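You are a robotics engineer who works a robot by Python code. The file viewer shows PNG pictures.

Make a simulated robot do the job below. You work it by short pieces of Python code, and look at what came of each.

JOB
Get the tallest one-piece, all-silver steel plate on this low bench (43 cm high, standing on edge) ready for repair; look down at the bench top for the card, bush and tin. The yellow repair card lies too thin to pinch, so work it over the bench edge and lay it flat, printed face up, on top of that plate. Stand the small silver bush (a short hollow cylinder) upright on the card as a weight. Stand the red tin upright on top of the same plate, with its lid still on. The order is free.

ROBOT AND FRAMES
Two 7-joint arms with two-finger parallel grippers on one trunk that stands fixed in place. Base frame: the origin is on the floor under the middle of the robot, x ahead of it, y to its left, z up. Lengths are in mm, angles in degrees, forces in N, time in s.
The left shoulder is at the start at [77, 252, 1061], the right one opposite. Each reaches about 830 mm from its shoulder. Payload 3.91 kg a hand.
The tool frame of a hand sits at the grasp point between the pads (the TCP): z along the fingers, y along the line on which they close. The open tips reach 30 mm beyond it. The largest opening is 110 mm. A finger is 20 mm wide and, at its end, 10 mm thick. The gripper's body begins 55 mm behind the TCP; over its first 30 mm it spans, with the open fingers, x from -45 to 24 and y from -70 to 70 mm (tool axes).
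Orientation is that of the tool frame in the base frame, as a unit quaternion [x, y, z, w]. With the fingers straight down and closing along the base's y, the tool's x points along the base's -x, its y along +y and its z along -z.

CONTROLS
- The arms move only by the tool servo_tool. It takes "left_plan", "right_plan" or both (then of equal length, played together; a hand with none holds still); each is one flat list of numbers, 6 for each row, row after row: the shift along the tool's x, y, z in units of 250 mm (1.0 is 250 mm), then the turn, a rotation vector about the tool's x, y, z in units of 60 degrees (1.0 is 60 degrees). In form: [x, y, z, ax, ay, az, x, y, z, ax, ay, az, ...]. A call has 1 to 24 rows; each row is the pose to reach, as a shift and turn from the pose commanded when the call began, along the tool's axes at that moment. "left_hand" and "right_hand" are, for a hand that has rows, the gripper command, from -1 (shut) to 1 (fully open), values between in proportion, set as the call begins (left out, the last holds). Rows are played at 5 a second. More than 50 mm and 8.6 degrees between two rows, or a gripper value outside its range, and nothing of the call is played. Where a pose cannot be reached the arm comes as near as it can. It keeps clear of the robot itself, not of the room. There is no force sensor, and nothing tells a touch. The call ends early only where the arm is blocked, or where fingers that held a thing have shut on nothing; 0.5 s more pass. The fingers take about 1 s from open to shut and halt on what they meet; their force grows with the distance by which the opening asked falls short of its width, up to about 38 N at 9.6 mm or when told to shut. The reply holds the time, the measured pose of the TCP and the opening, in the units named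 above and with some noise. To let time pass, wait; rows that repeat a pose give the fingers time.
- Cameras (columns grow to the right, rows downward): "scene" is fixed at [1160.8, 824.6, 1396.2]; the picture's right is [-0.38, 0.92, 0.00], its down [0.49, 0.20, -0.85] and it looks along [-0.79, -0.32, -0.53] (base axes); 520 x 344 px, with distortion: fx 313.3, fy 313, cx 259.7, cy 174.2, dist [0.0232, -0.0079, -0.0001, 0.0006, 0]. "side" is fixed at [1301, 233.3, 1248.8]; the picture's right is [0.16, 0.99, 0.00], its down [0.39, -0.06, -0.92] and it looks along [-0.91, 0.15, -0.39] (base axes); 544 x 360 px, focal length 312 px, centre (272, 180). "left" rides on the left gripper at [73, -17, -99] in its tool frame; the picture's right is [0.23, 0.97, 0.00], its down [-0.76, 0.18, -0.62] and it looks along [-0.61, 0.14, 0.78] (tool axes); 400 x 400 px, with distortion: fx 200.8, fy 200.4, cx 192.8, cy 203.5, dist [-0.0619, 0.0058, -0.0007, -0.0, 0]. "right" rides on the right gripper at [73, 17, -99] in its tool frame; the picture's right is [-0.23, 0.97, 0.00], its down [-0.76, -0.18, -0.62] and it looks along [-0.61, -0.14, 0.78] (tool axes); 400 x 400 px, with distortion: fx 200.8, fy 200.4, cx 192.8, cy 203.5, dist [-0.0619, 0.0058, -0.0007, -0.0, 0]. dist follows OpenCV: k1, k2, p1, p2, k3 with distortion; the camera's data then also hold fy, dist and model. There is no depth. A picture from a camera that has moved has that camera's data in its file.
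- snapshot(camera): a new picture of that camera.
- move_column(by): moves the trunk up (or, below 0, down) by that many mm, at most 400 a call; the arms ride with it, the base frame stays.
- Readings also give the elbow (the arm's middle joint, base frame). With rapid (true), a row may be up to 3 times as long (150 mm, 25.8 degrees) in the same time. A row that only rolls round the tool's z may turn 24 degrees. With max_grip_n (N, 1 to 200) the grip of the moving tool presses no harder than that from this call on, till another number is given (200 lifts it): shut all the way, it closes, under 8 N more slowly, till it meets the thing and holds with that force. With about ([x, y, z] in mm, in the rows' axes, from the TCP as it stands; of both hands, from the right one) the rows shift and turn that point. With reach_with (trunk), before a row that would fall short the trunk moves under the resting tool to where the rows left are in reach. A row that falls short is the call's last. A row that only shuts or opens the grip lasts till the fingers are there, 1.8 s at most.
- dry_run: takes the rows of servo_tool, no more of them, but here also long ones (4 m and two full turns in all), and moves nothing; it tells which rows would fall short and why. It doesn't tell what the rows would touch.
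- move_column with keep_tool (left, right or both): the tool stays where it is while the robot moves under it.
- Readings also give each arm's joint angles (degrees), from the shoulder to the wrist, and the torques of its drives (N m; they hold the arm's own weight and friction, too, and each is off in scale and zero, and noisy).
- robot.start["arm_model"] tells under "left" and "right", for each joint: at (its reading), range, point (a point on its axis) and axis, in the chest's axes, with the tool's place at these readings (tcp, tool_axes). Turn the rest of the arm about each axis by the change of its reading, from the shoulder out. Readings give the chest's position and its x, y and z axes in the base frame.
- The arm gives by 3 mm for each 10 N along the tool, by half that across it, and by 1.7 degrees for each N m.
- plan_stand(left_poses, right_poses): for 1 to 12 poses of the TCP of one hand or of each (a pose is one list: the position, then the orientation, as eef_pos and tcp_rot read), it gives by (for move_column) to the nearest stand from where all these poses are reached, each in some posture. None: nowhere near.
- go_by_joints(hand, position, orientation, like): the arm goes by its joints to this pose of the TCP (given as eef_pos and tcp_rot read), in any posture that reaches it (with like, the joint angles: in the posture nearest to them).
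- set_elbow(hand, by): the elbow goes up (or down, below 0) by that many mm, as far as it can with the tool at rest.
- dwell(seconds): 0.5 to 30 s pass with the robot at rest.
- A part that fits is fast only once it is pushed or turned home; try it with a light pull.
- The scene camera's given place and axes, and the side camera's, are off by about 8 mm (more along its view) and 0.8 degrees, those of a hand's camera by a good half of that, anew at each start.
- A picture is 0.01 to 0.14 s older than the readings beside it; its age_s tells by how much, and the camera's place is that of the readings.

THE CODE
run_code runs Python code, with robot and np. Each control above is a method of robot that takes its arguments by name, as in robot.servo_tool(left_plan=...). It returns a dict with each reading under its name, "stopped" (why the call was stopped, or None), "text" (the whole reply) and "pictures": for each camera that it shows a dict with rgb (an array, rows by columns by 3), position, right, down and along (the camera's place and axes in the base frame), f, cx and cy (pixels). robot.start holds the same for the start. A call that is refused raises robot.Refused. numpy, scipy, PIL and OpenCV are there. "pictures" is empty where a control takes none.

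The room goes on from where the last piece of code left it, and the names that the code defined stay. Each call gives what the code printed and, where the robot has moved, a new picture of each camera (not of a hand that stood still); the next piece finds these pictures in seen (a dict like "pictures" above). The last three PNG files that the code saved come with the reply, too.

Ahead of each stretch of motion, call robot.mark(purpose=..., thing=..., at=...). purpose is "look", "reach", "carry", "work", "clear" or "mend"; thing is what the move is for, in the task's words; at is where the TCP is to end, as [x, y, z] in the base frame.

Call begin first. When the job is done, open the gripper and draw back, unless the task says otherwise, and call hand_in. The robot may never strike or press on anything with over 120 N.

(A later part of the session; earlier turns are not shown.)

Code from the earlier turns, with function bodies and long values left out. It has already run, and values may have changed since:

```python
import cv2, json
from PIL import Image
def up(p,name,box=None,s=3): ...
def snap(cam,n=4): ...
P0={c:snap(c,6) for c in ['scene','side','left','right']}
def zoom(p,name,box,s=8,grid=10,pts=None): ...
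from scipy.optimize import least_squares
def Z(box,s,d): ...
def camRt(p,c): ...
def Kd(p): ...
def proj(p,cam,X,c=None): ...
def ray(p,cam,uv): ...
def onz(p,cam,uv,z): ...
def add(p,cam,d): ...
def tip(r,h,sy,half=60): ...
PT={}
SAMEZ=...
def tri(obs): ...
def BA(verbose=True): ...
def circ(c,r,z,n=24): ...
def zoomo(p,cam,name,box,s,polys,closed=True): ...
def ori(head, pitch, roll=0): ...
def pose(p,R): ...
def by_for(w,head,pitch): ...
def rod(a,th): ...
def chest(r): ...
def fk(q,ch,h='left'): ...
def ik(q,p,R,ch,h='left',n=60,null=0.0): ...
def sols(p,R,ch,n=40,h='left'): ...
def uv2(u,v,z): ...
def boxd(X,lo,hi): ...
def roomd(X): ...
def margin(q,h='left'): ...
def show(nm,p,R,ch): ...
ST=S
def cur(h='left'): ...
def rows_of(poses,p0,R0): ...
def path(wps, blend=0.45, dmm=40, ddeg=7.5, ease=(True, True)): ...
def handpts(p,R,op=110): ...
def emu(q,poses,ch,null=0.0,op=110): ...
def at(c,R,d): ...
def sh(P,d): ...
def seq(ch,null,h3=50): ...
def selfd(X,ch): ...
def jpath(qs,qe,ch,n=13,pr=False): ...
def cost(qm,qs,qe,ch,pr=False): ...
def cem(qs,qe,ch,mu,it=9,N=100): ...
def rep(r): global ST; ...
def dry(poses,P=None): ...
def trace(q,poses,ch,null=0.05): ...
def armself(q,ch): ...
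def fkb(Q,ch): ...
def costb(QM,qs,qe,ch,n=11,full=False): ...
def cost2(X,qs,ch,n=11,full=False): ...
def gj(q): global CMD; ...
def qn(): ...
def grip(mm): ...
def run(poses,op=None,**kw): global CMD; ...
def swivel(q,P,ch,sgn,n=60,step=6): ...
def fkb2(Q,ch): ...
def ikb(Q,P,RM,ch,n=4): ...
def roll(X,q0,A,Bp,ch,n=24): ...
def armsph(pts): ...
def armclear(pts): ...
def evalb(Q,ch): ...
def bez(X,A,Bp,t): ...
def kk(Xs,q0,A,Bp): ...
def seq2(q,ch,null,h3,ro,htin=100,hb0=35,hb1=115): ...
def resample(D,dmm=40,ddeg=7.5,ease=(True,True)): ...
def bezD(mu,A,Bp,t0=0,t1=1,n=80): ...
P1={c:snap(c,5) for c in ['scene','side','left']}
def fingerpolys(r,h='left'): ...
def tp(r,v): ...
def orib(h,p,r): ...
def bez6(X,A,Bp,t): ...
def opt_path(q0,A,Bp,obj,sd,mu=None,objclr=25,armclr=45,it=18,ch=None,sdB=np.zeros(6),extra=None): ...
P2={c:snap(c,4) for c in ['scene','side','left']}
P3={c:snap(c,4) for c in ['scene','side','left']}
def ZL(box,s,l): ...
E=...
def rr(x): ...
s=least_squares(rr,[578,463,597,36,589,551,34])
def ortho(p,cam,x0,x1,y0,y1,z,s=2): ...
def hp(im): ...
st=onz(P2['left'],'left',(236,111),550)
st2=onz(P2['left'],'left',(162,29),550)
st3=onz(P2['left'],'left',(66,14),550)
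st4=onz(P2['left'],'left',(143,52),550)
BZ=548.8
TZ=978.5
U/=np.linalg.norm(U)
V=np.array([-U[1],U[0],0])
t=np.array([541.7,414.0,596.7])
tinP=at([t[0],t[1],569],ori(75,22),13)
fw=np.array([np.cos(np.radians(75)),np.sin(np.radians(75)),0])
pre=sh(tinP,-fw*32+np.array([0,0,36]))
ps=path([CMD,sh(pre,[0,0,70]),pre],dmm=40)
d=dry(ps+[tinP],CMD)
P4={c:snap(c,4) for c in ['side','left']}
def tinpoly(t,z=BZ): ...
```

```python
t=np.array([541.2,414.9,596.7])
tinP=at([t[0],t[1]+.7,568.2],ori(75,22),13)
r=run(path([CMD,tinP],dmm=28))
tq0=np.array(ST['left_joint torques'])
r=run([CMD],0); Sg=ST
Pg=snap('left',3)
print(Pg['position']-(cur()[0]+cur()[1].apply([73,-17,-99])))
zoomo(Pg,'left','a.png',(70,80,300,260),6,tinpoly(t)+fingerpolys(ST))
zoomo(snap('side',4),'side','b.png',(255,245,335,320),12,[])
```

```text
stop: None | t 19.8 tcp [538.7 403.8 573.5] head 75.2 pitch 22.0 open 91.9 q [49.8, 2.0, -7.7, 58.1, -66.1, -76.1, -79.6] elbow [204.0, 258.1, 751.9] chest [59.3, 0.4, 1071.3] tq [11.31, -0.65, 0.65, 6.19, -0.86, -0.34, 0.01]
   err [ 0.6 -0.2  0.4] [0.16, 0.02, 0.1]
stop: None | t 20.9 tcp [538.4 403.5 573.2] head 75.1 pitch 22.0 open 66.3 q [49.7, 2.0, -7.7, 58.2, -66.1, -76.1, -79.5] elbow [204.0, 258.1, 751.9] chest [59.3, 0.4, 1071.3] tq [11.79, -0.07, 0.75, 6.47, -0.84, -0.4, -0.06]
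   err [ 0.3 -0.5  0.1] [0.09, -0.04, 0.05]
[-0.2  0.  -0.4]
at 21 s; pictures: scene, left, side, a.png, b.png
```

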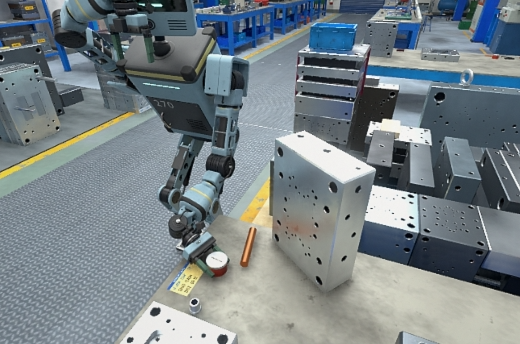

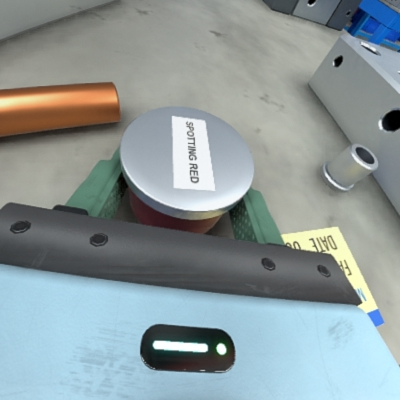

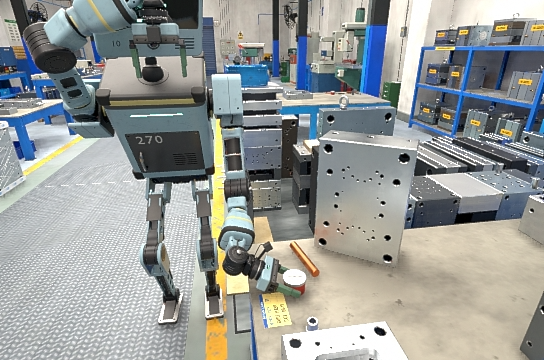

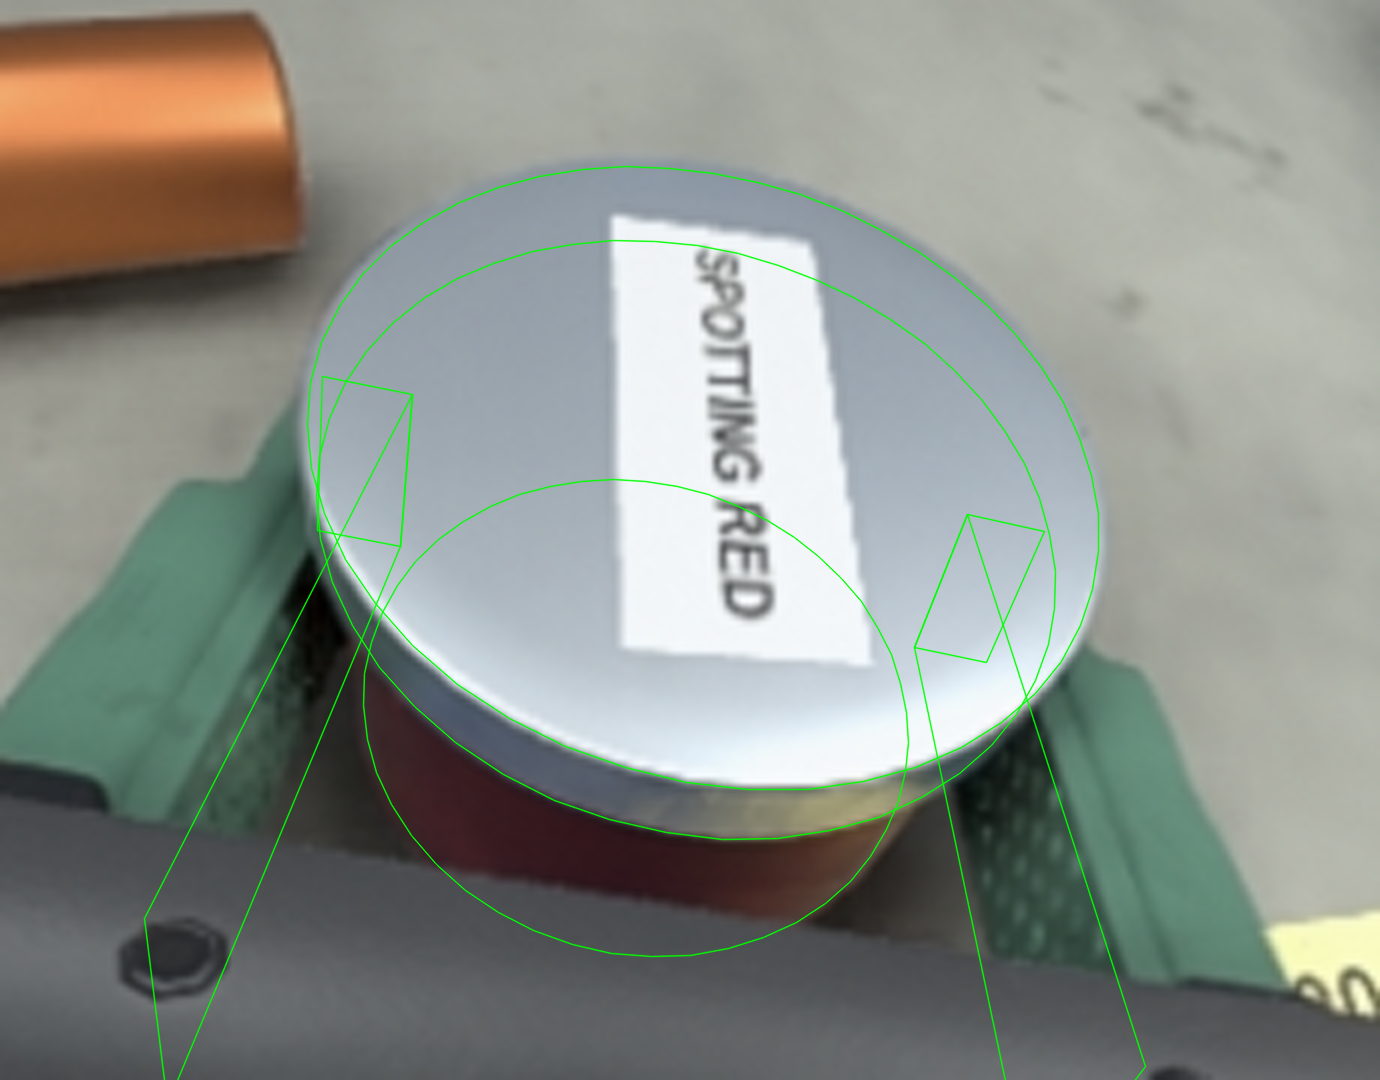

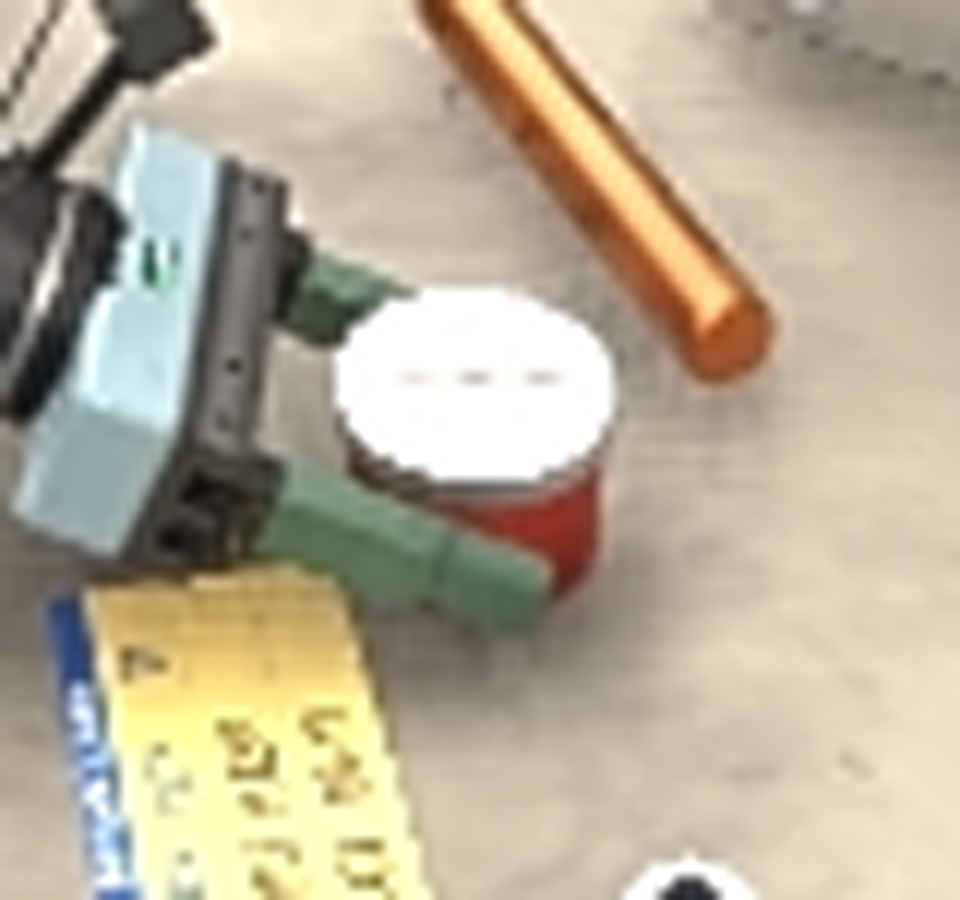

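```python
tinT=at(uv2(222,59,TZ+19.5),ori(130,22),13)
robot.mark(purpose='carry',thing='red tin',at=tinT[0].tolist())
r=run([sh(CMD,[0,0,z]) for z in (5,13,21,25)])
Pl=snap('left',3)
def lidshift(a,b,box=(150,110,235,215)):
    A=a['rgb'][box[1]:box[3],box[0]:box[2]].astype(np.float32).mean(2);B=b['rgb'][box[1]:box[3],box[0]:box[2]].astype(np.float32).mean(2)
    return cv2.phaseCorrelate(A,B)
print(lidshift(Pg,Pl))
Image.fromarray(cv2.resize(np.hstack([Pg['rgb'][80:260,70:300],Pl['rgb'][80:260,70:300]]),None,fx=4,fy=4,interpolation=cv2.INTER_CUBIC)).save('a.png')
zoomo(snap('side',4),'side','b.png',(255,240,335,315),12,[])
```

```text
stop: None | t 22.0 tcp [538.9 403.4 598.6] head 75.2 pitch 22.2 open 66.3 q [48.1, 2.2, -7.2, 65.4, -65.0, -78.1, -85.0] elbow [197.1, 259.2, 748.1] chest [59.4, 0.5, 1071.3] tq [12.67, 0.51, 0.87, 7.0, -1.31, -0.46, 0.0]
   err [ 0.8 -0.6  0.5] [0.16, -0.24, 0.18]
((0.033461243101278626, -0.14304201373107617), 0.9151691312161984)
at 22 s; pictures: scene, left, side, a.png, b.png
```

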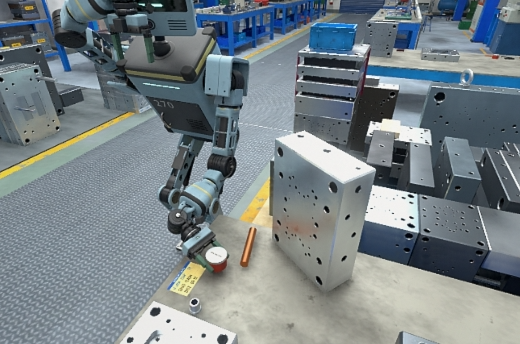

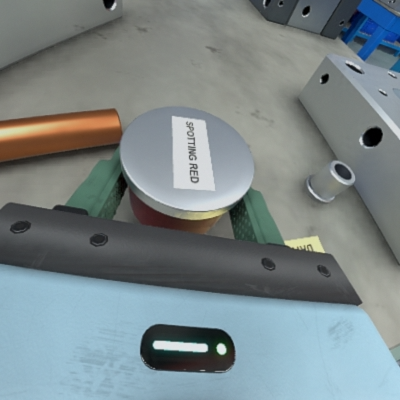

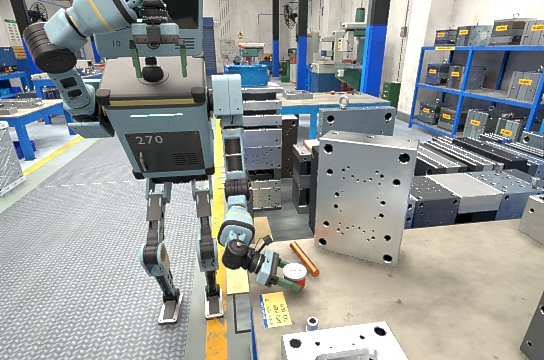

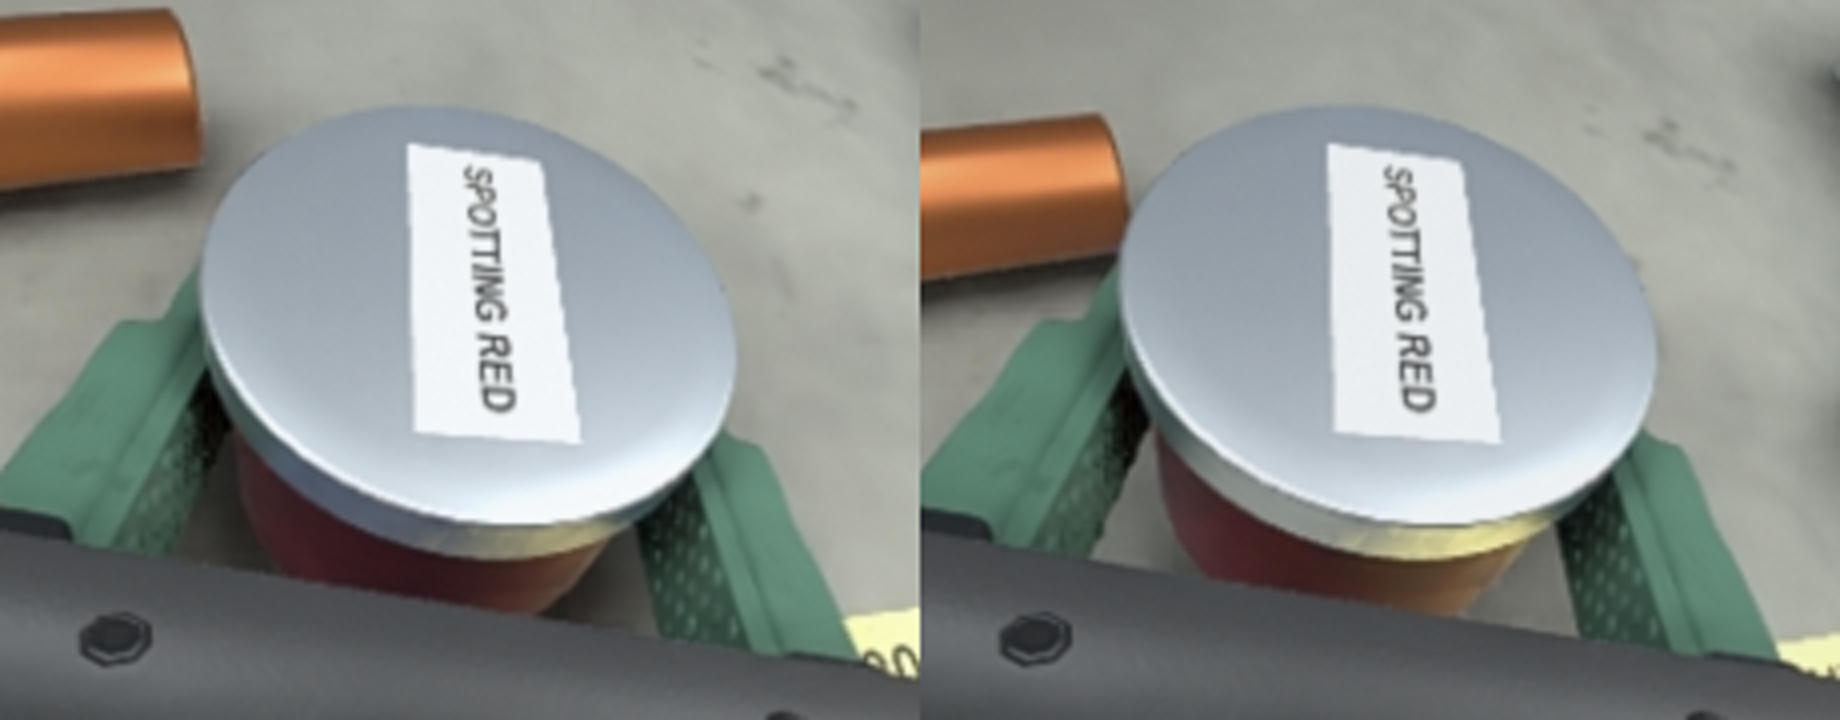

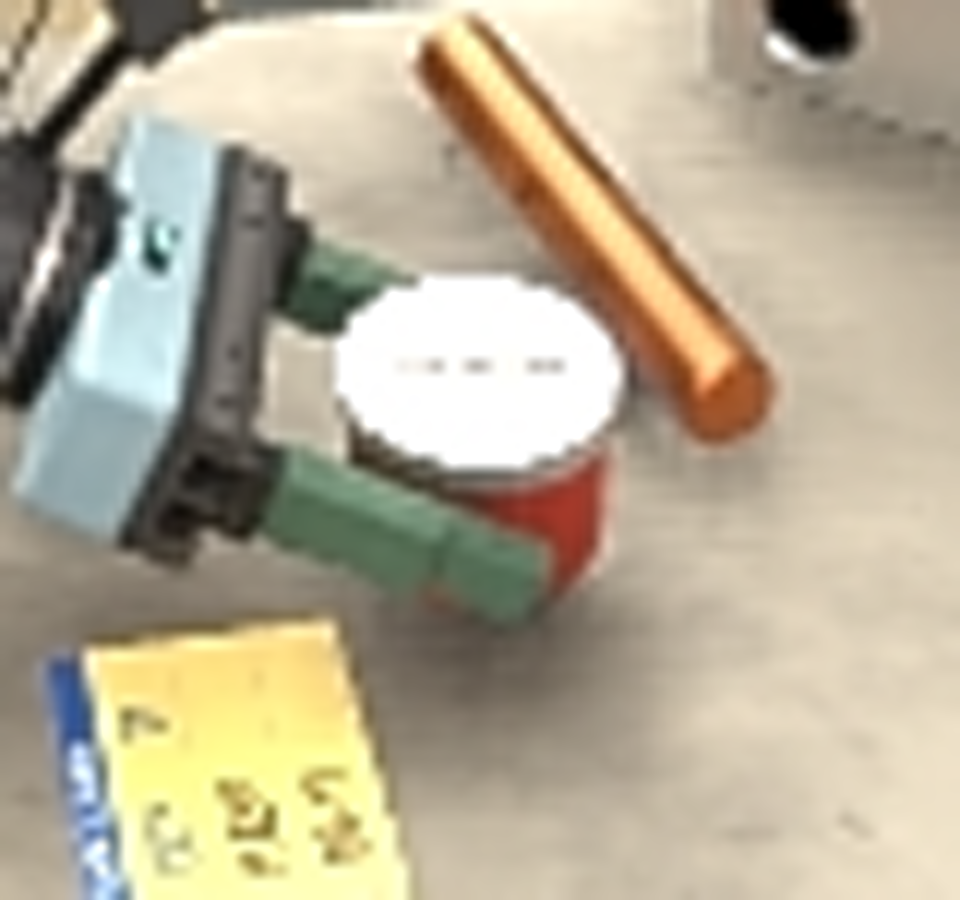

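```python
hov=sh(tinT,-V*40-U*10+np.array([0,0,42]))
for dm in (28,30,32,34,36):
    ps=path([CMD,(np.array([522,500,1060]),ori(133,22),(.3,.5)),hov],dmm=dm,ddeg=6)
    if len(ps)<=24: break
print(dm,emu(qn(),ps+[tinT],chest(ST),0.0)[1],round(min(roomd(P_[0]+P_[1].apply([0,0,13])+circ([0,0],37,-20)).min() for P_ in ps[2:]))); d=dry(ps,CMD); print(d); assert 'every' in d
r=run(ps)
P5={c:snap(c,4) for c in ['scene','side','left']}; S5=ST
print(P5['left']['position']-(cur()[0]+cur()[1].apply([73,-17,-99])),lidshift(Pg,P5['left']))
print(emu(qn(),path([CMD,tinT]),chest(ST),0.0)[1])
def dense(P,n=12):
    P=np.array(P); return np.concatenate([np.linspace(P[i],P[(i+1)%len(P)],n,endpoint=False) for i in range(len(P))])
top=[dense([uv2(100,0,TZ),uv2(297,0,TZ),uv2(297,118,TZ),uv2(100,118,TZ)])]+[circ(PT[k],r_,TZ) for k,r_ in(('h2',10),('h3',6))]
zoomo(P5['left'],'left','a.png',(0,0,400,280),4,top)
zoomo(P5['side'],'side','b.png',(300,60,440,170),9,fingerpolys(ST))
zoomo(P5['scene'],'scene','c.png',(250,80,390,200),9,fingerpolys(ST))
```

```text
30 q [  91.   25.   33.   64.  -86.  -95. -124.] elbow [341. 409. 929.] margin 1 armclr 41 bodyclr 2 err 0.1 n 25 40
every row is in reach
stop: None | t 27.3 tcp [ 441.3  710.9 1045. ] head 130.2 pitch 21.9 open 66.3 q [102.4, 16.4, 41.4, 61.8, -104.3, -90.1, -124.3] elbow [381.5, 367.7, 977.5] chest [59.4, 0.5, 1070.9] tq [17.16, 2.8, -4.93, 5.65, -1.1, 0.5, -0.08]
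   err [-0.  -0.1  0.1] [0.17, 0.08, 0.09]
[-0.2  0.3  0.4] ((0.07805565527782932, -0.045969718107969015), 0.7628152349848806)
q [  97.   18.   46.   64. -101.  -86. -123.] elbow [365. 378. 947.] margin 26 armclr 61 bodyclr 2 err 0.3 n 4
at 27 s; pictures: scene, left, side, a.png, b.png, c.png
```

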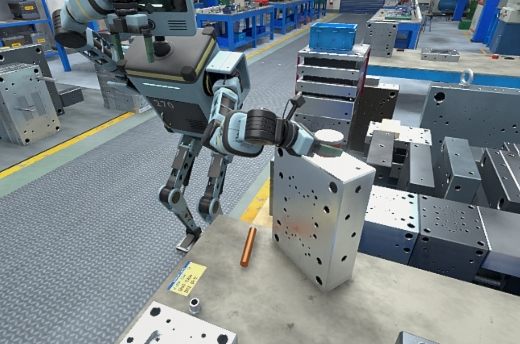

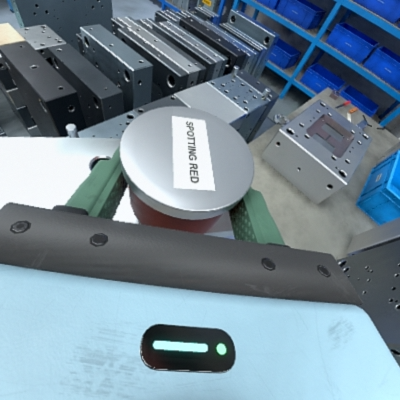

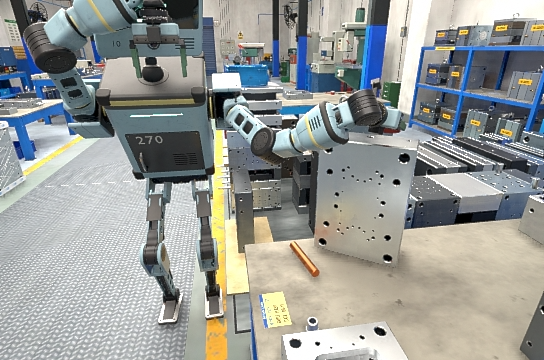

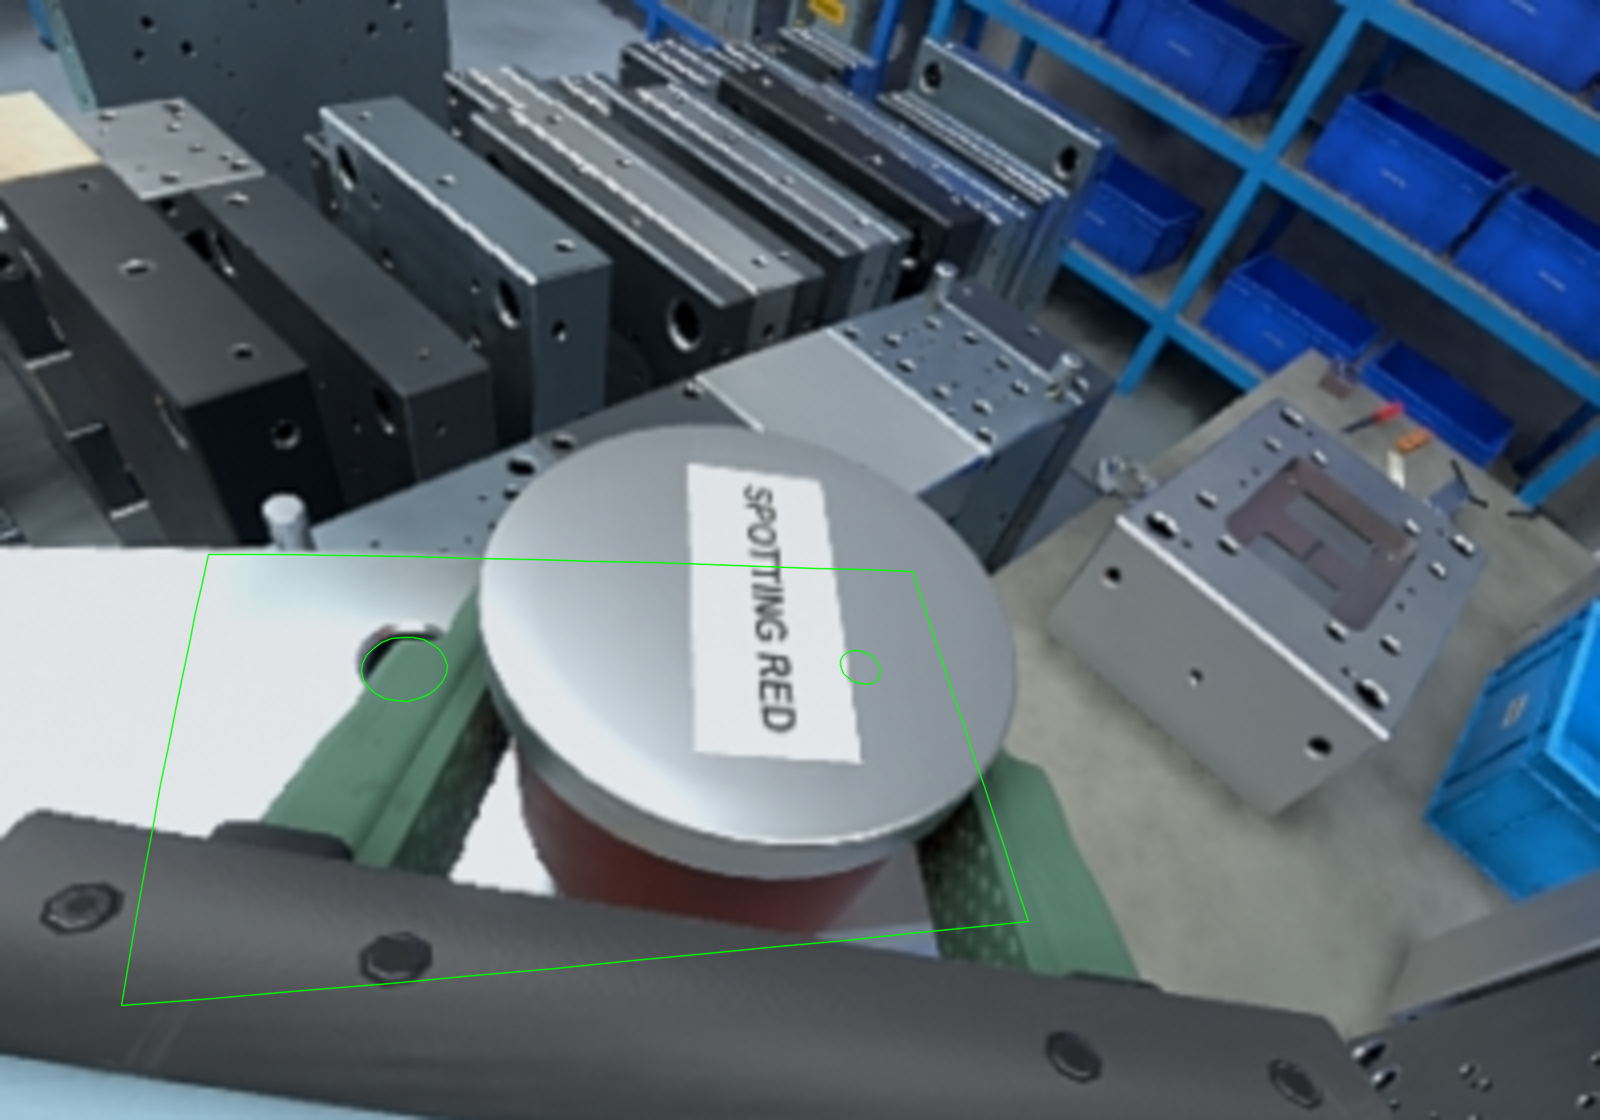

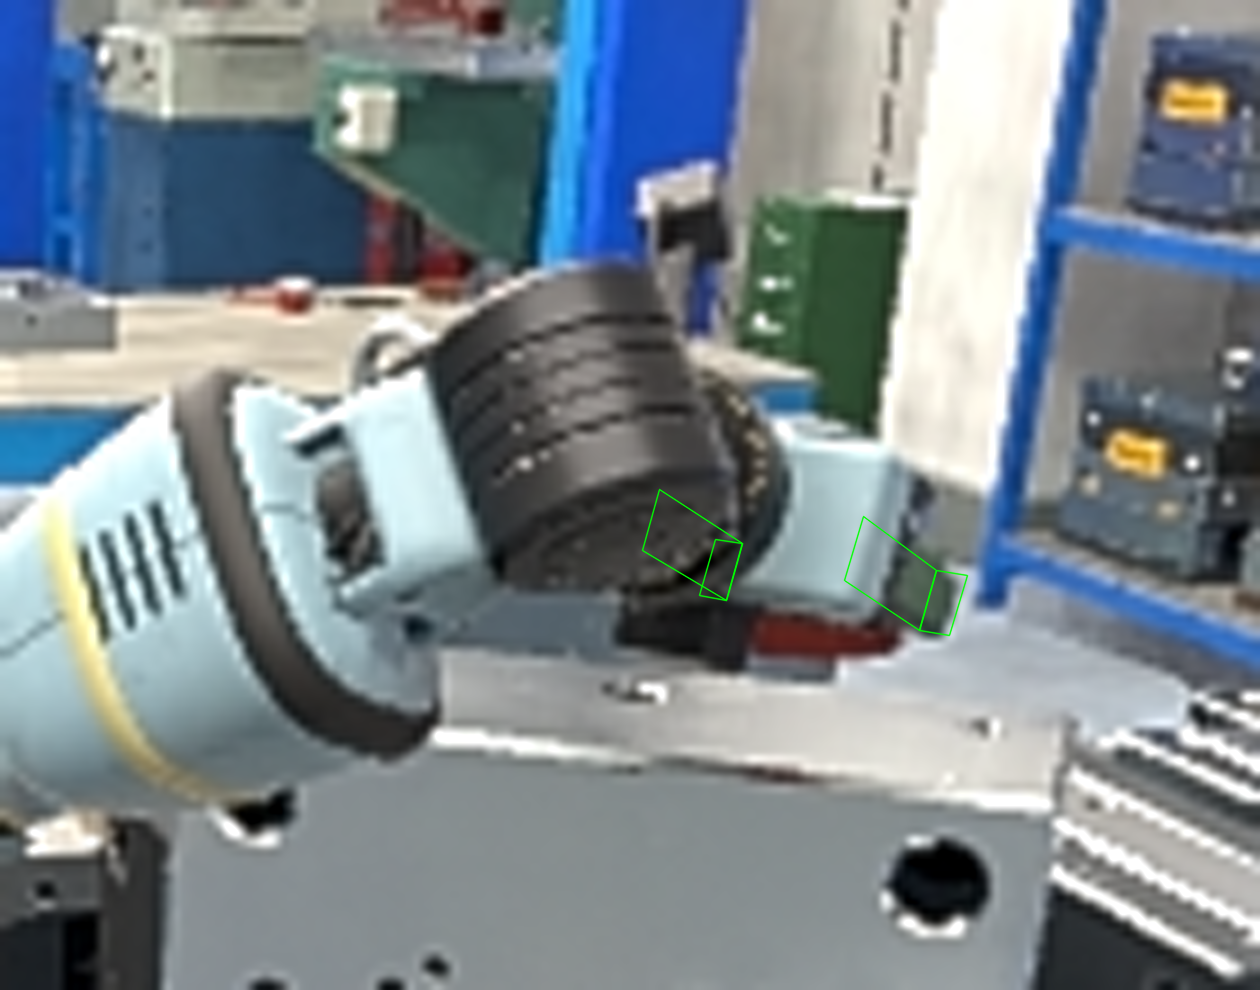

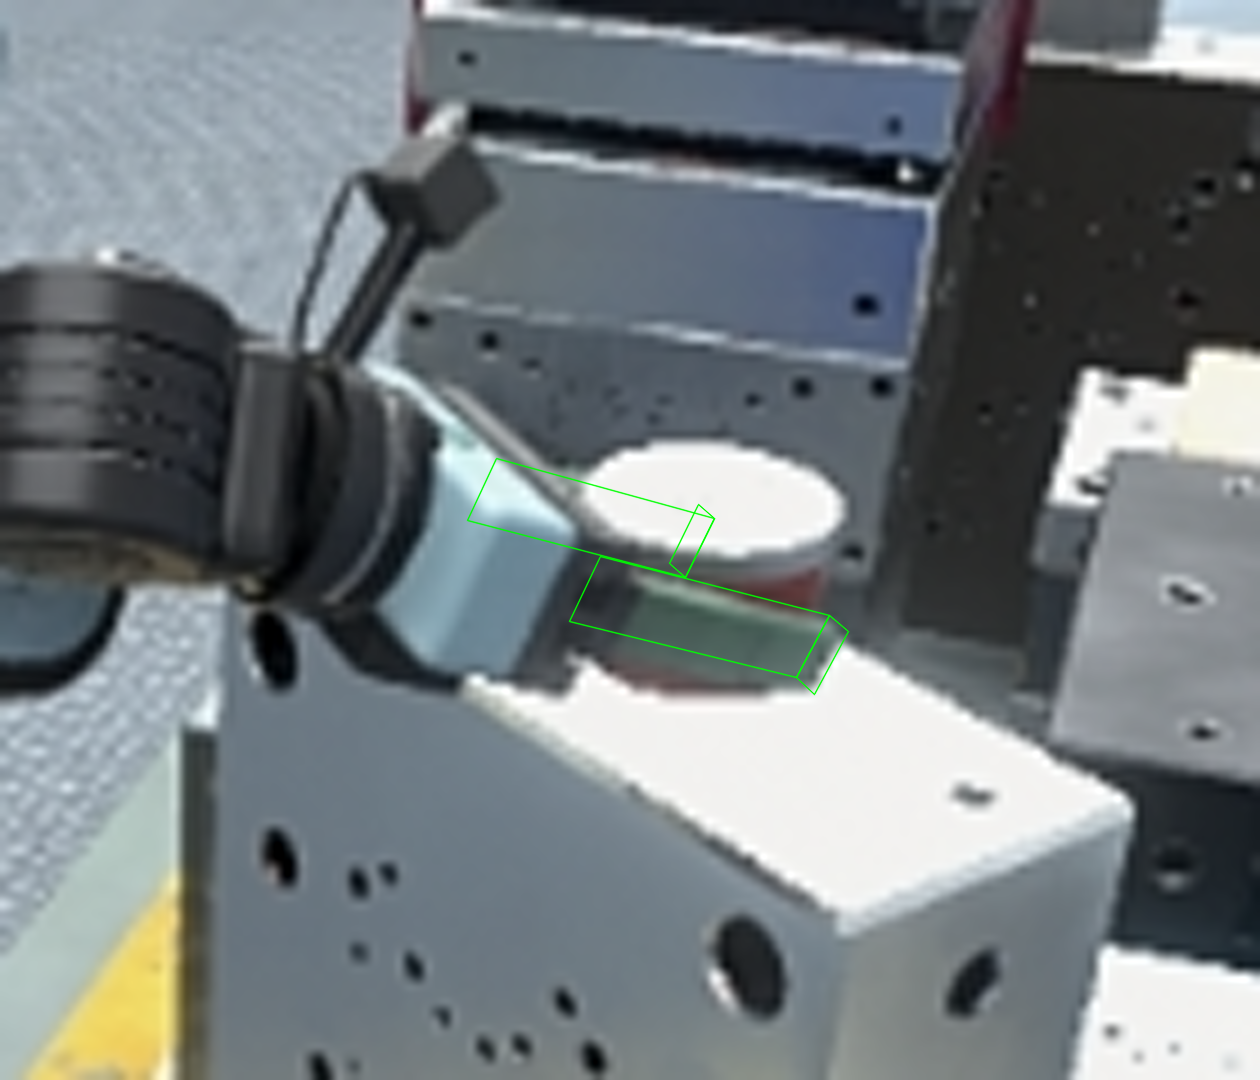

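```python
tinT=at(uv2(226,59,TZ+19.7),ori(130,22),13)
r=run(path([CMD,sh(tinT,[0,0,22]),tinT],dmm=20))
P6={c:snap(c,3) for c in ['side','left']}
print(P6['left']['position']-(cur()[0]+cur()[1].apply([73,-17,-99])),lidshift(Pg,P6['left']))
zoomo(P6['left'],'left','a.png',(0,0,400,280),4,top)
zoomo(P6['side'],'side','b.png',(340,90,440,170),12,[])
```

```text
stop: None | t 28.8 tcp [ 417.5  745.3 1003.6] head 130.1 pitch 21.9 open 66.3 q [98.2, 18.7, 46.6, 62.5, -102.2, -84.9, -122.5] elbow [367.4, 377.8, 955.2] chest [59.2, 0.3, 1070.9] tq [16.31, 4.2, -4.02, 4.93, -0.68, 0.18, 0.03]
   err [ 0.9 -0.2  0.5] [0.09, 0.12, 0.03]
[-2.2  0.9 -1.1] ((0.12161089338421505, -0.08953611576598064), 0.7312113539181619)
at 29 s; pictures: scene, left, side, a.png, b.png
```

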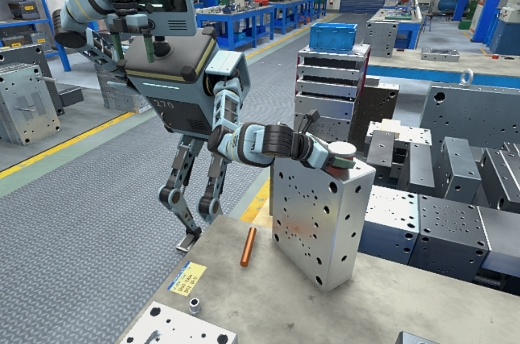

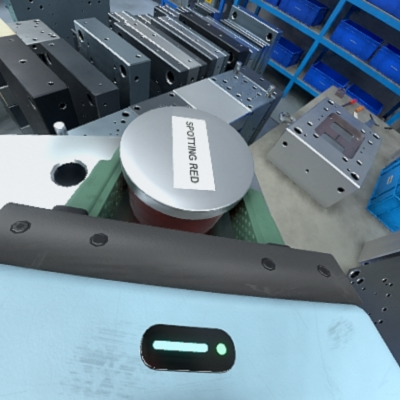

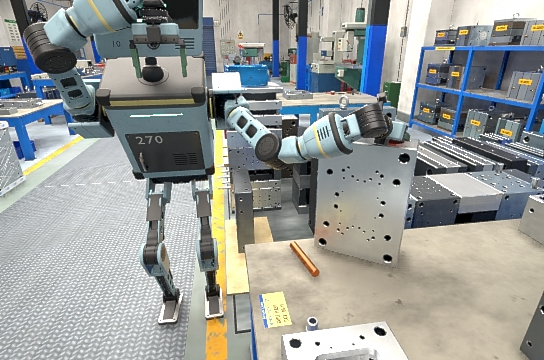

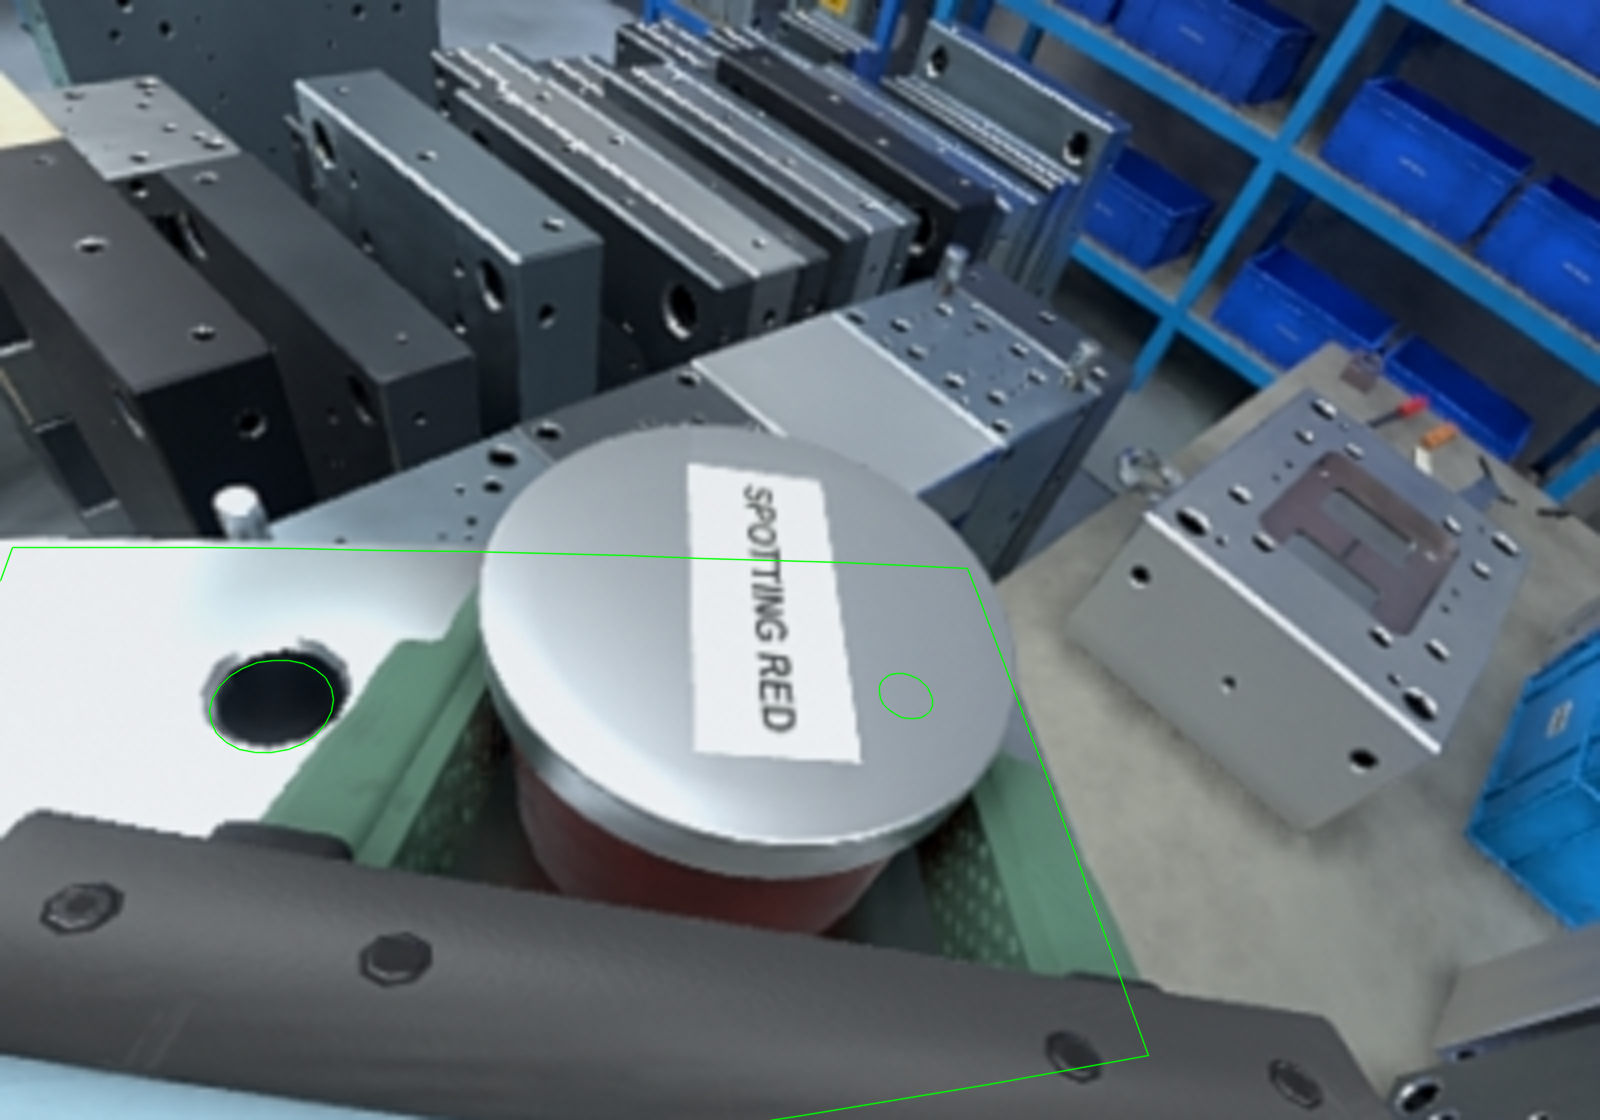

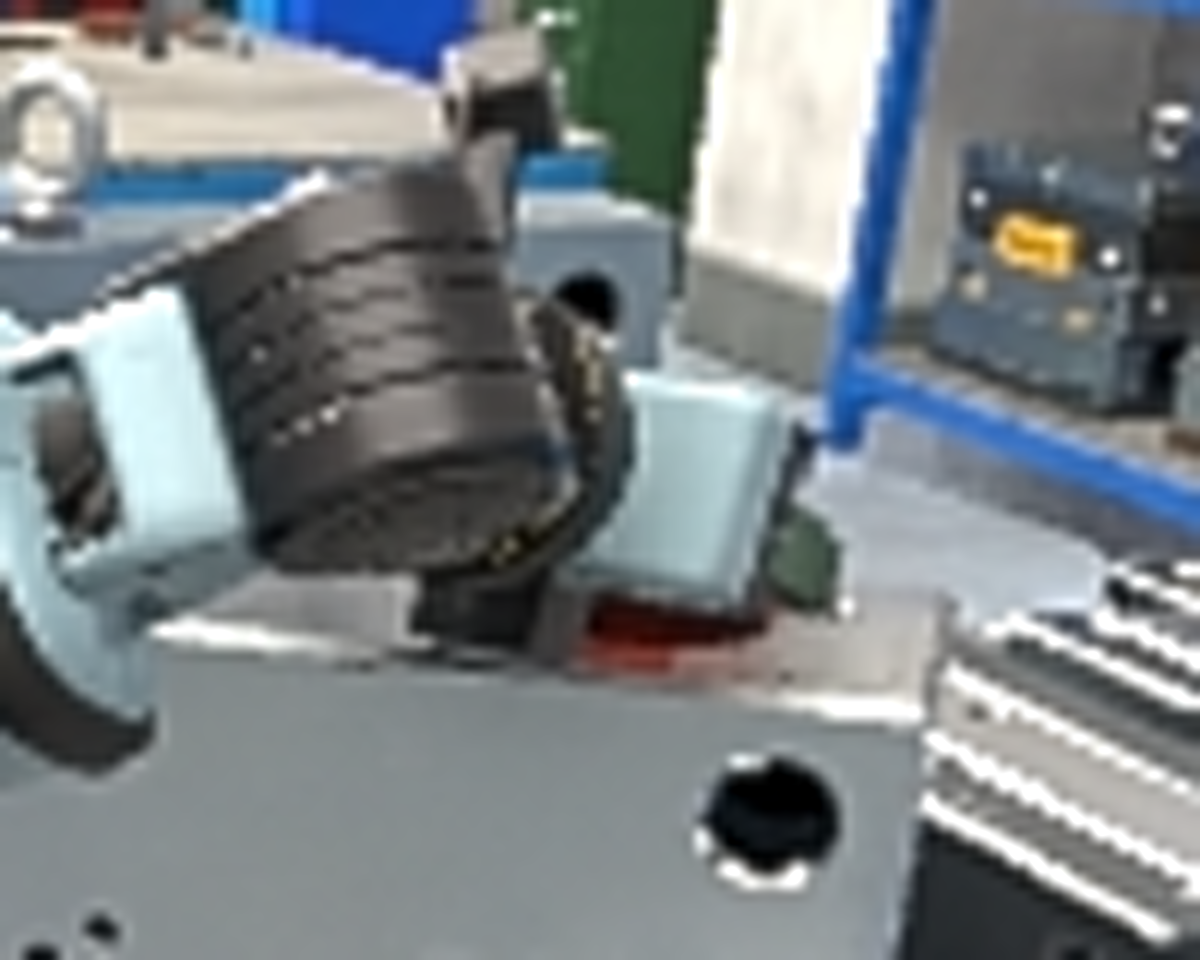

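```python
CH=chest(ST)
TIN=cur()[0]+cur()[1].apply([0,0,13]); print(TIN)
def tind(X): 
    X=np.atleast_2d(X); d=np.c_[np.linalg.norm(X[:,:2]-TIN[:2],axis=1)-36.5,np.abs(X[:,2]-(TZ+24))-24]; return np.linalg.norm(np.maximum(d,0),axis=1)+np.minimum(d.max(1),0)
CC=np.mean([PT[k] for k in 'ABCD'],0); print(CC)
def hv(h): return np.array([np.cos(np.radians(h)),np.sin(np.radians(h)),0])
def tipat(c,R,v=(-10,0,30)): return (np.array(c,float)-R.apply(v),R)
Rd=ori(62,45,0); dragP=tipat([CC[0],CC[1]+12,BZ],Rd); drag2=sh(dragP,[-45,-54,0])
hovc=sh(dragP,[-6,-12,35])
back=path([CMD,(CMD[0]-hv(130)*85+[0,0,22],CMD[1],(.35,.4)),(np.array([560,560,990]),ori(103,25)),hovc],dmm=45)
q,s=emu(qn(),back,CH); print(s,dry(back,CMD))
def fingpts(p,R,op): return p+R.apply([[x,s*(op/2+y),z] for x in(-10,10) for s in(-1,1) for y in(0,10) for z in(30,15,0,-20,-40)])
print([round(min(tind(fingpts(*P_,92)).min(),999)) for P_ in back[:6]],[round(roomd(fingpts(*P_,92)).min()) for P_ in back])
q,s=emu(q,path([hovc,dragP])+path([dragP,drag2]),CH); print(s)
for h3 in (45,55):
    Rp=ori(h3,0,-90); cp=tipat([CC[0]-45-8,268,BZ],Rp,(10,0,30))
    ps=path([drag2,(drag2[0]+[-18,-30,14],ori(58,35,-20)),at(cp[0],Rp,45),cp]); q2,s=emu(q,ps,CH,op=36); print(h3,cp[0],s,[round(roomd(fingpts(*P_,36)).min()) for P_ in ps])
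    print(dry(back[::2]+[dragP,drag2]+ps[::2]+[cp],CMD))
```

```text
[409.7 754.5 998.8]
[612.6 337.1 548.9]
q [  59.  -22.   27.   70.  -67.  -58. -121.] elbow [238. 140. 791.] margin 1 armclr 80 bodyclr 22 err 0.4 n 17 every row is in reach
[9, 27, 59, 92, 124, 154] [8, 19, 23, 51, 77, 104, 127, 147, 166, 183, 192, 161, 135, 106, 69, 45, 34]
q [  50.  -22.   17.   72.  -67.  -61. -113.] elbow [196. 135. 771.] margin 1 armclr 115 bodyclr 34 err 0.3 n 7
45 [545.5 239.7 548.8] q [  49.  -10.  -14.   35. -112.  -70.   39.] elbow [197. 188. 756.] margin 0 armclr 76 bodyclr 22 err 0.1 n 15 [0, 4, 3, 0, 5, 5, 3, 8, 14, 19, 23, 26, 26, 12, 4]
every row is in reach
55 [550.6 237.7 548.8] q [  64.  -15.   -7.    7. -112.  -82.   49.] elbow [272. 164. 804.] margin 0 armclr 105 bodyclr 41 err 11.3 n 16 [0, 4, 4, 1, 4, 8, 4, 8, 14, 19, 24, 28, 30, 30, 13, 4]
left hand would fall short: row 19, 20 (row 19: the arm is stretched; short by 6.0 mm and 2.0 degrees; the last pose is in reach with the trunk moved by -100.0 mm; with reach_with the robot looks for a place from which the rows are in reach)
at 29 s; pictures: scene, side
```

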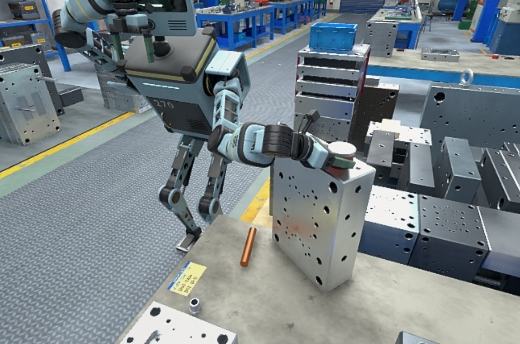

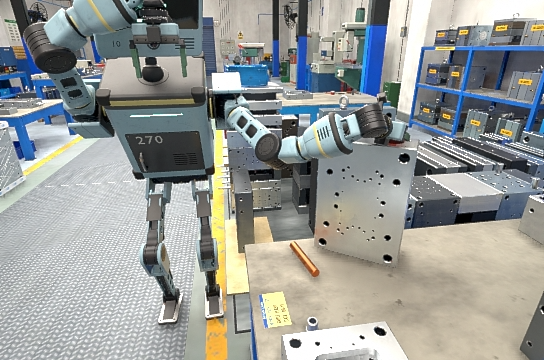

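```python
robot.mark(purpose='clear',thing='red tin',at=back[2][0].tolist())
r=run([CMD],94)
Pr=snap('left',2); print(lidshift(Pg,Pr))
assert r['left_opening']>88
r=run(back[:3])
P7={c:snap(c,3) for c in ['left']}; S7=ST
robot.mark(purpose='reach',thing='yellow repair card',at=dragP[0].tolist())
assert r['stopped'] is None
r=run(back[3:],36)
P8={c:snap(c,4) for c in ['scene','side','left']}; S8=ST
print(P8['left']['position']-(cur()[0]+cur()[1].apply([73,-17,-99])))
top=[dense([uv2(40,0,TZ),uv2(297,0,TZ),uv2(297,118,TZ),uv2(40,118,TZ)])]+[circ(PT[k],r_,TZ) for k,r_ in(('h1',10),('h2',10),('h3',6))]
zoomo(P7['left'],'left','a.png',(0,0,400,280),4,top+tinpoly(TIN,TZ))
zoomo(P8['left'],'left','b.png',(0,40,400,300),4,[dense([PT[k] for k in 'ABCD']),circ(PT['bush'],15,584.3)])
```

```text
stop: None | t 29.3 tcp [ 417.4  745.3 1003.7] head 130.1 pitch 22.0 open 94.4 q [98.2, 18.6, 46.6, 62.5, -102.2, -84.9, -122.5] elbow [367.4, 377.8, 955.2] chest [59.3, 0.4, 1070.9] tq [15.66, 3.61, -4.45, 5.09, -0.83, 0.25, 0.0]
   err [ 0.8 -0.2  0.6] [0.05, 0.04, 0.01]
((0.1033411574650458, 0.09284025051971412), 0.7178765956266426)
stop: None | t 30.4 tcp [ 483.3  662.  1018.1] head 125.3 pitch 22.4 open 94.4 q [99.9, 9.1, 40.7, 63.9, -104.2, -90.5, -122.5] elbow [388.7, 322.6, 956.9] chest [59.3, 0.6, 1070.9] tq [17.59, 2.21, -3.91, 5.18, -0.7, 0.33, -0.08]
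   err [-1.  -0.3 -0. ] [-0.04, 0.08, -0.03]
stop: None | t 33.7 tcp [600.8 323.9 611.9] head 61.9 pitch 44.8 open 35.8 q [54.7, -10.5, 7.3, 70.1, -52.7, -69.4, -114.0] elbow [228.4, 193.0, 767.4] chest [59.2, 0.5, 1071.2] tq [13.61, -2.26, -1.1, 7.14, -0.51, 0.0, -0.1]
   err [ 0.8 -0.7 -0.2] [-0.09, 0.2, -0.11]
[ 0.5  0.6 -0.6]
at 34 s; pictures: scene, left, side, a.png, b.png
```

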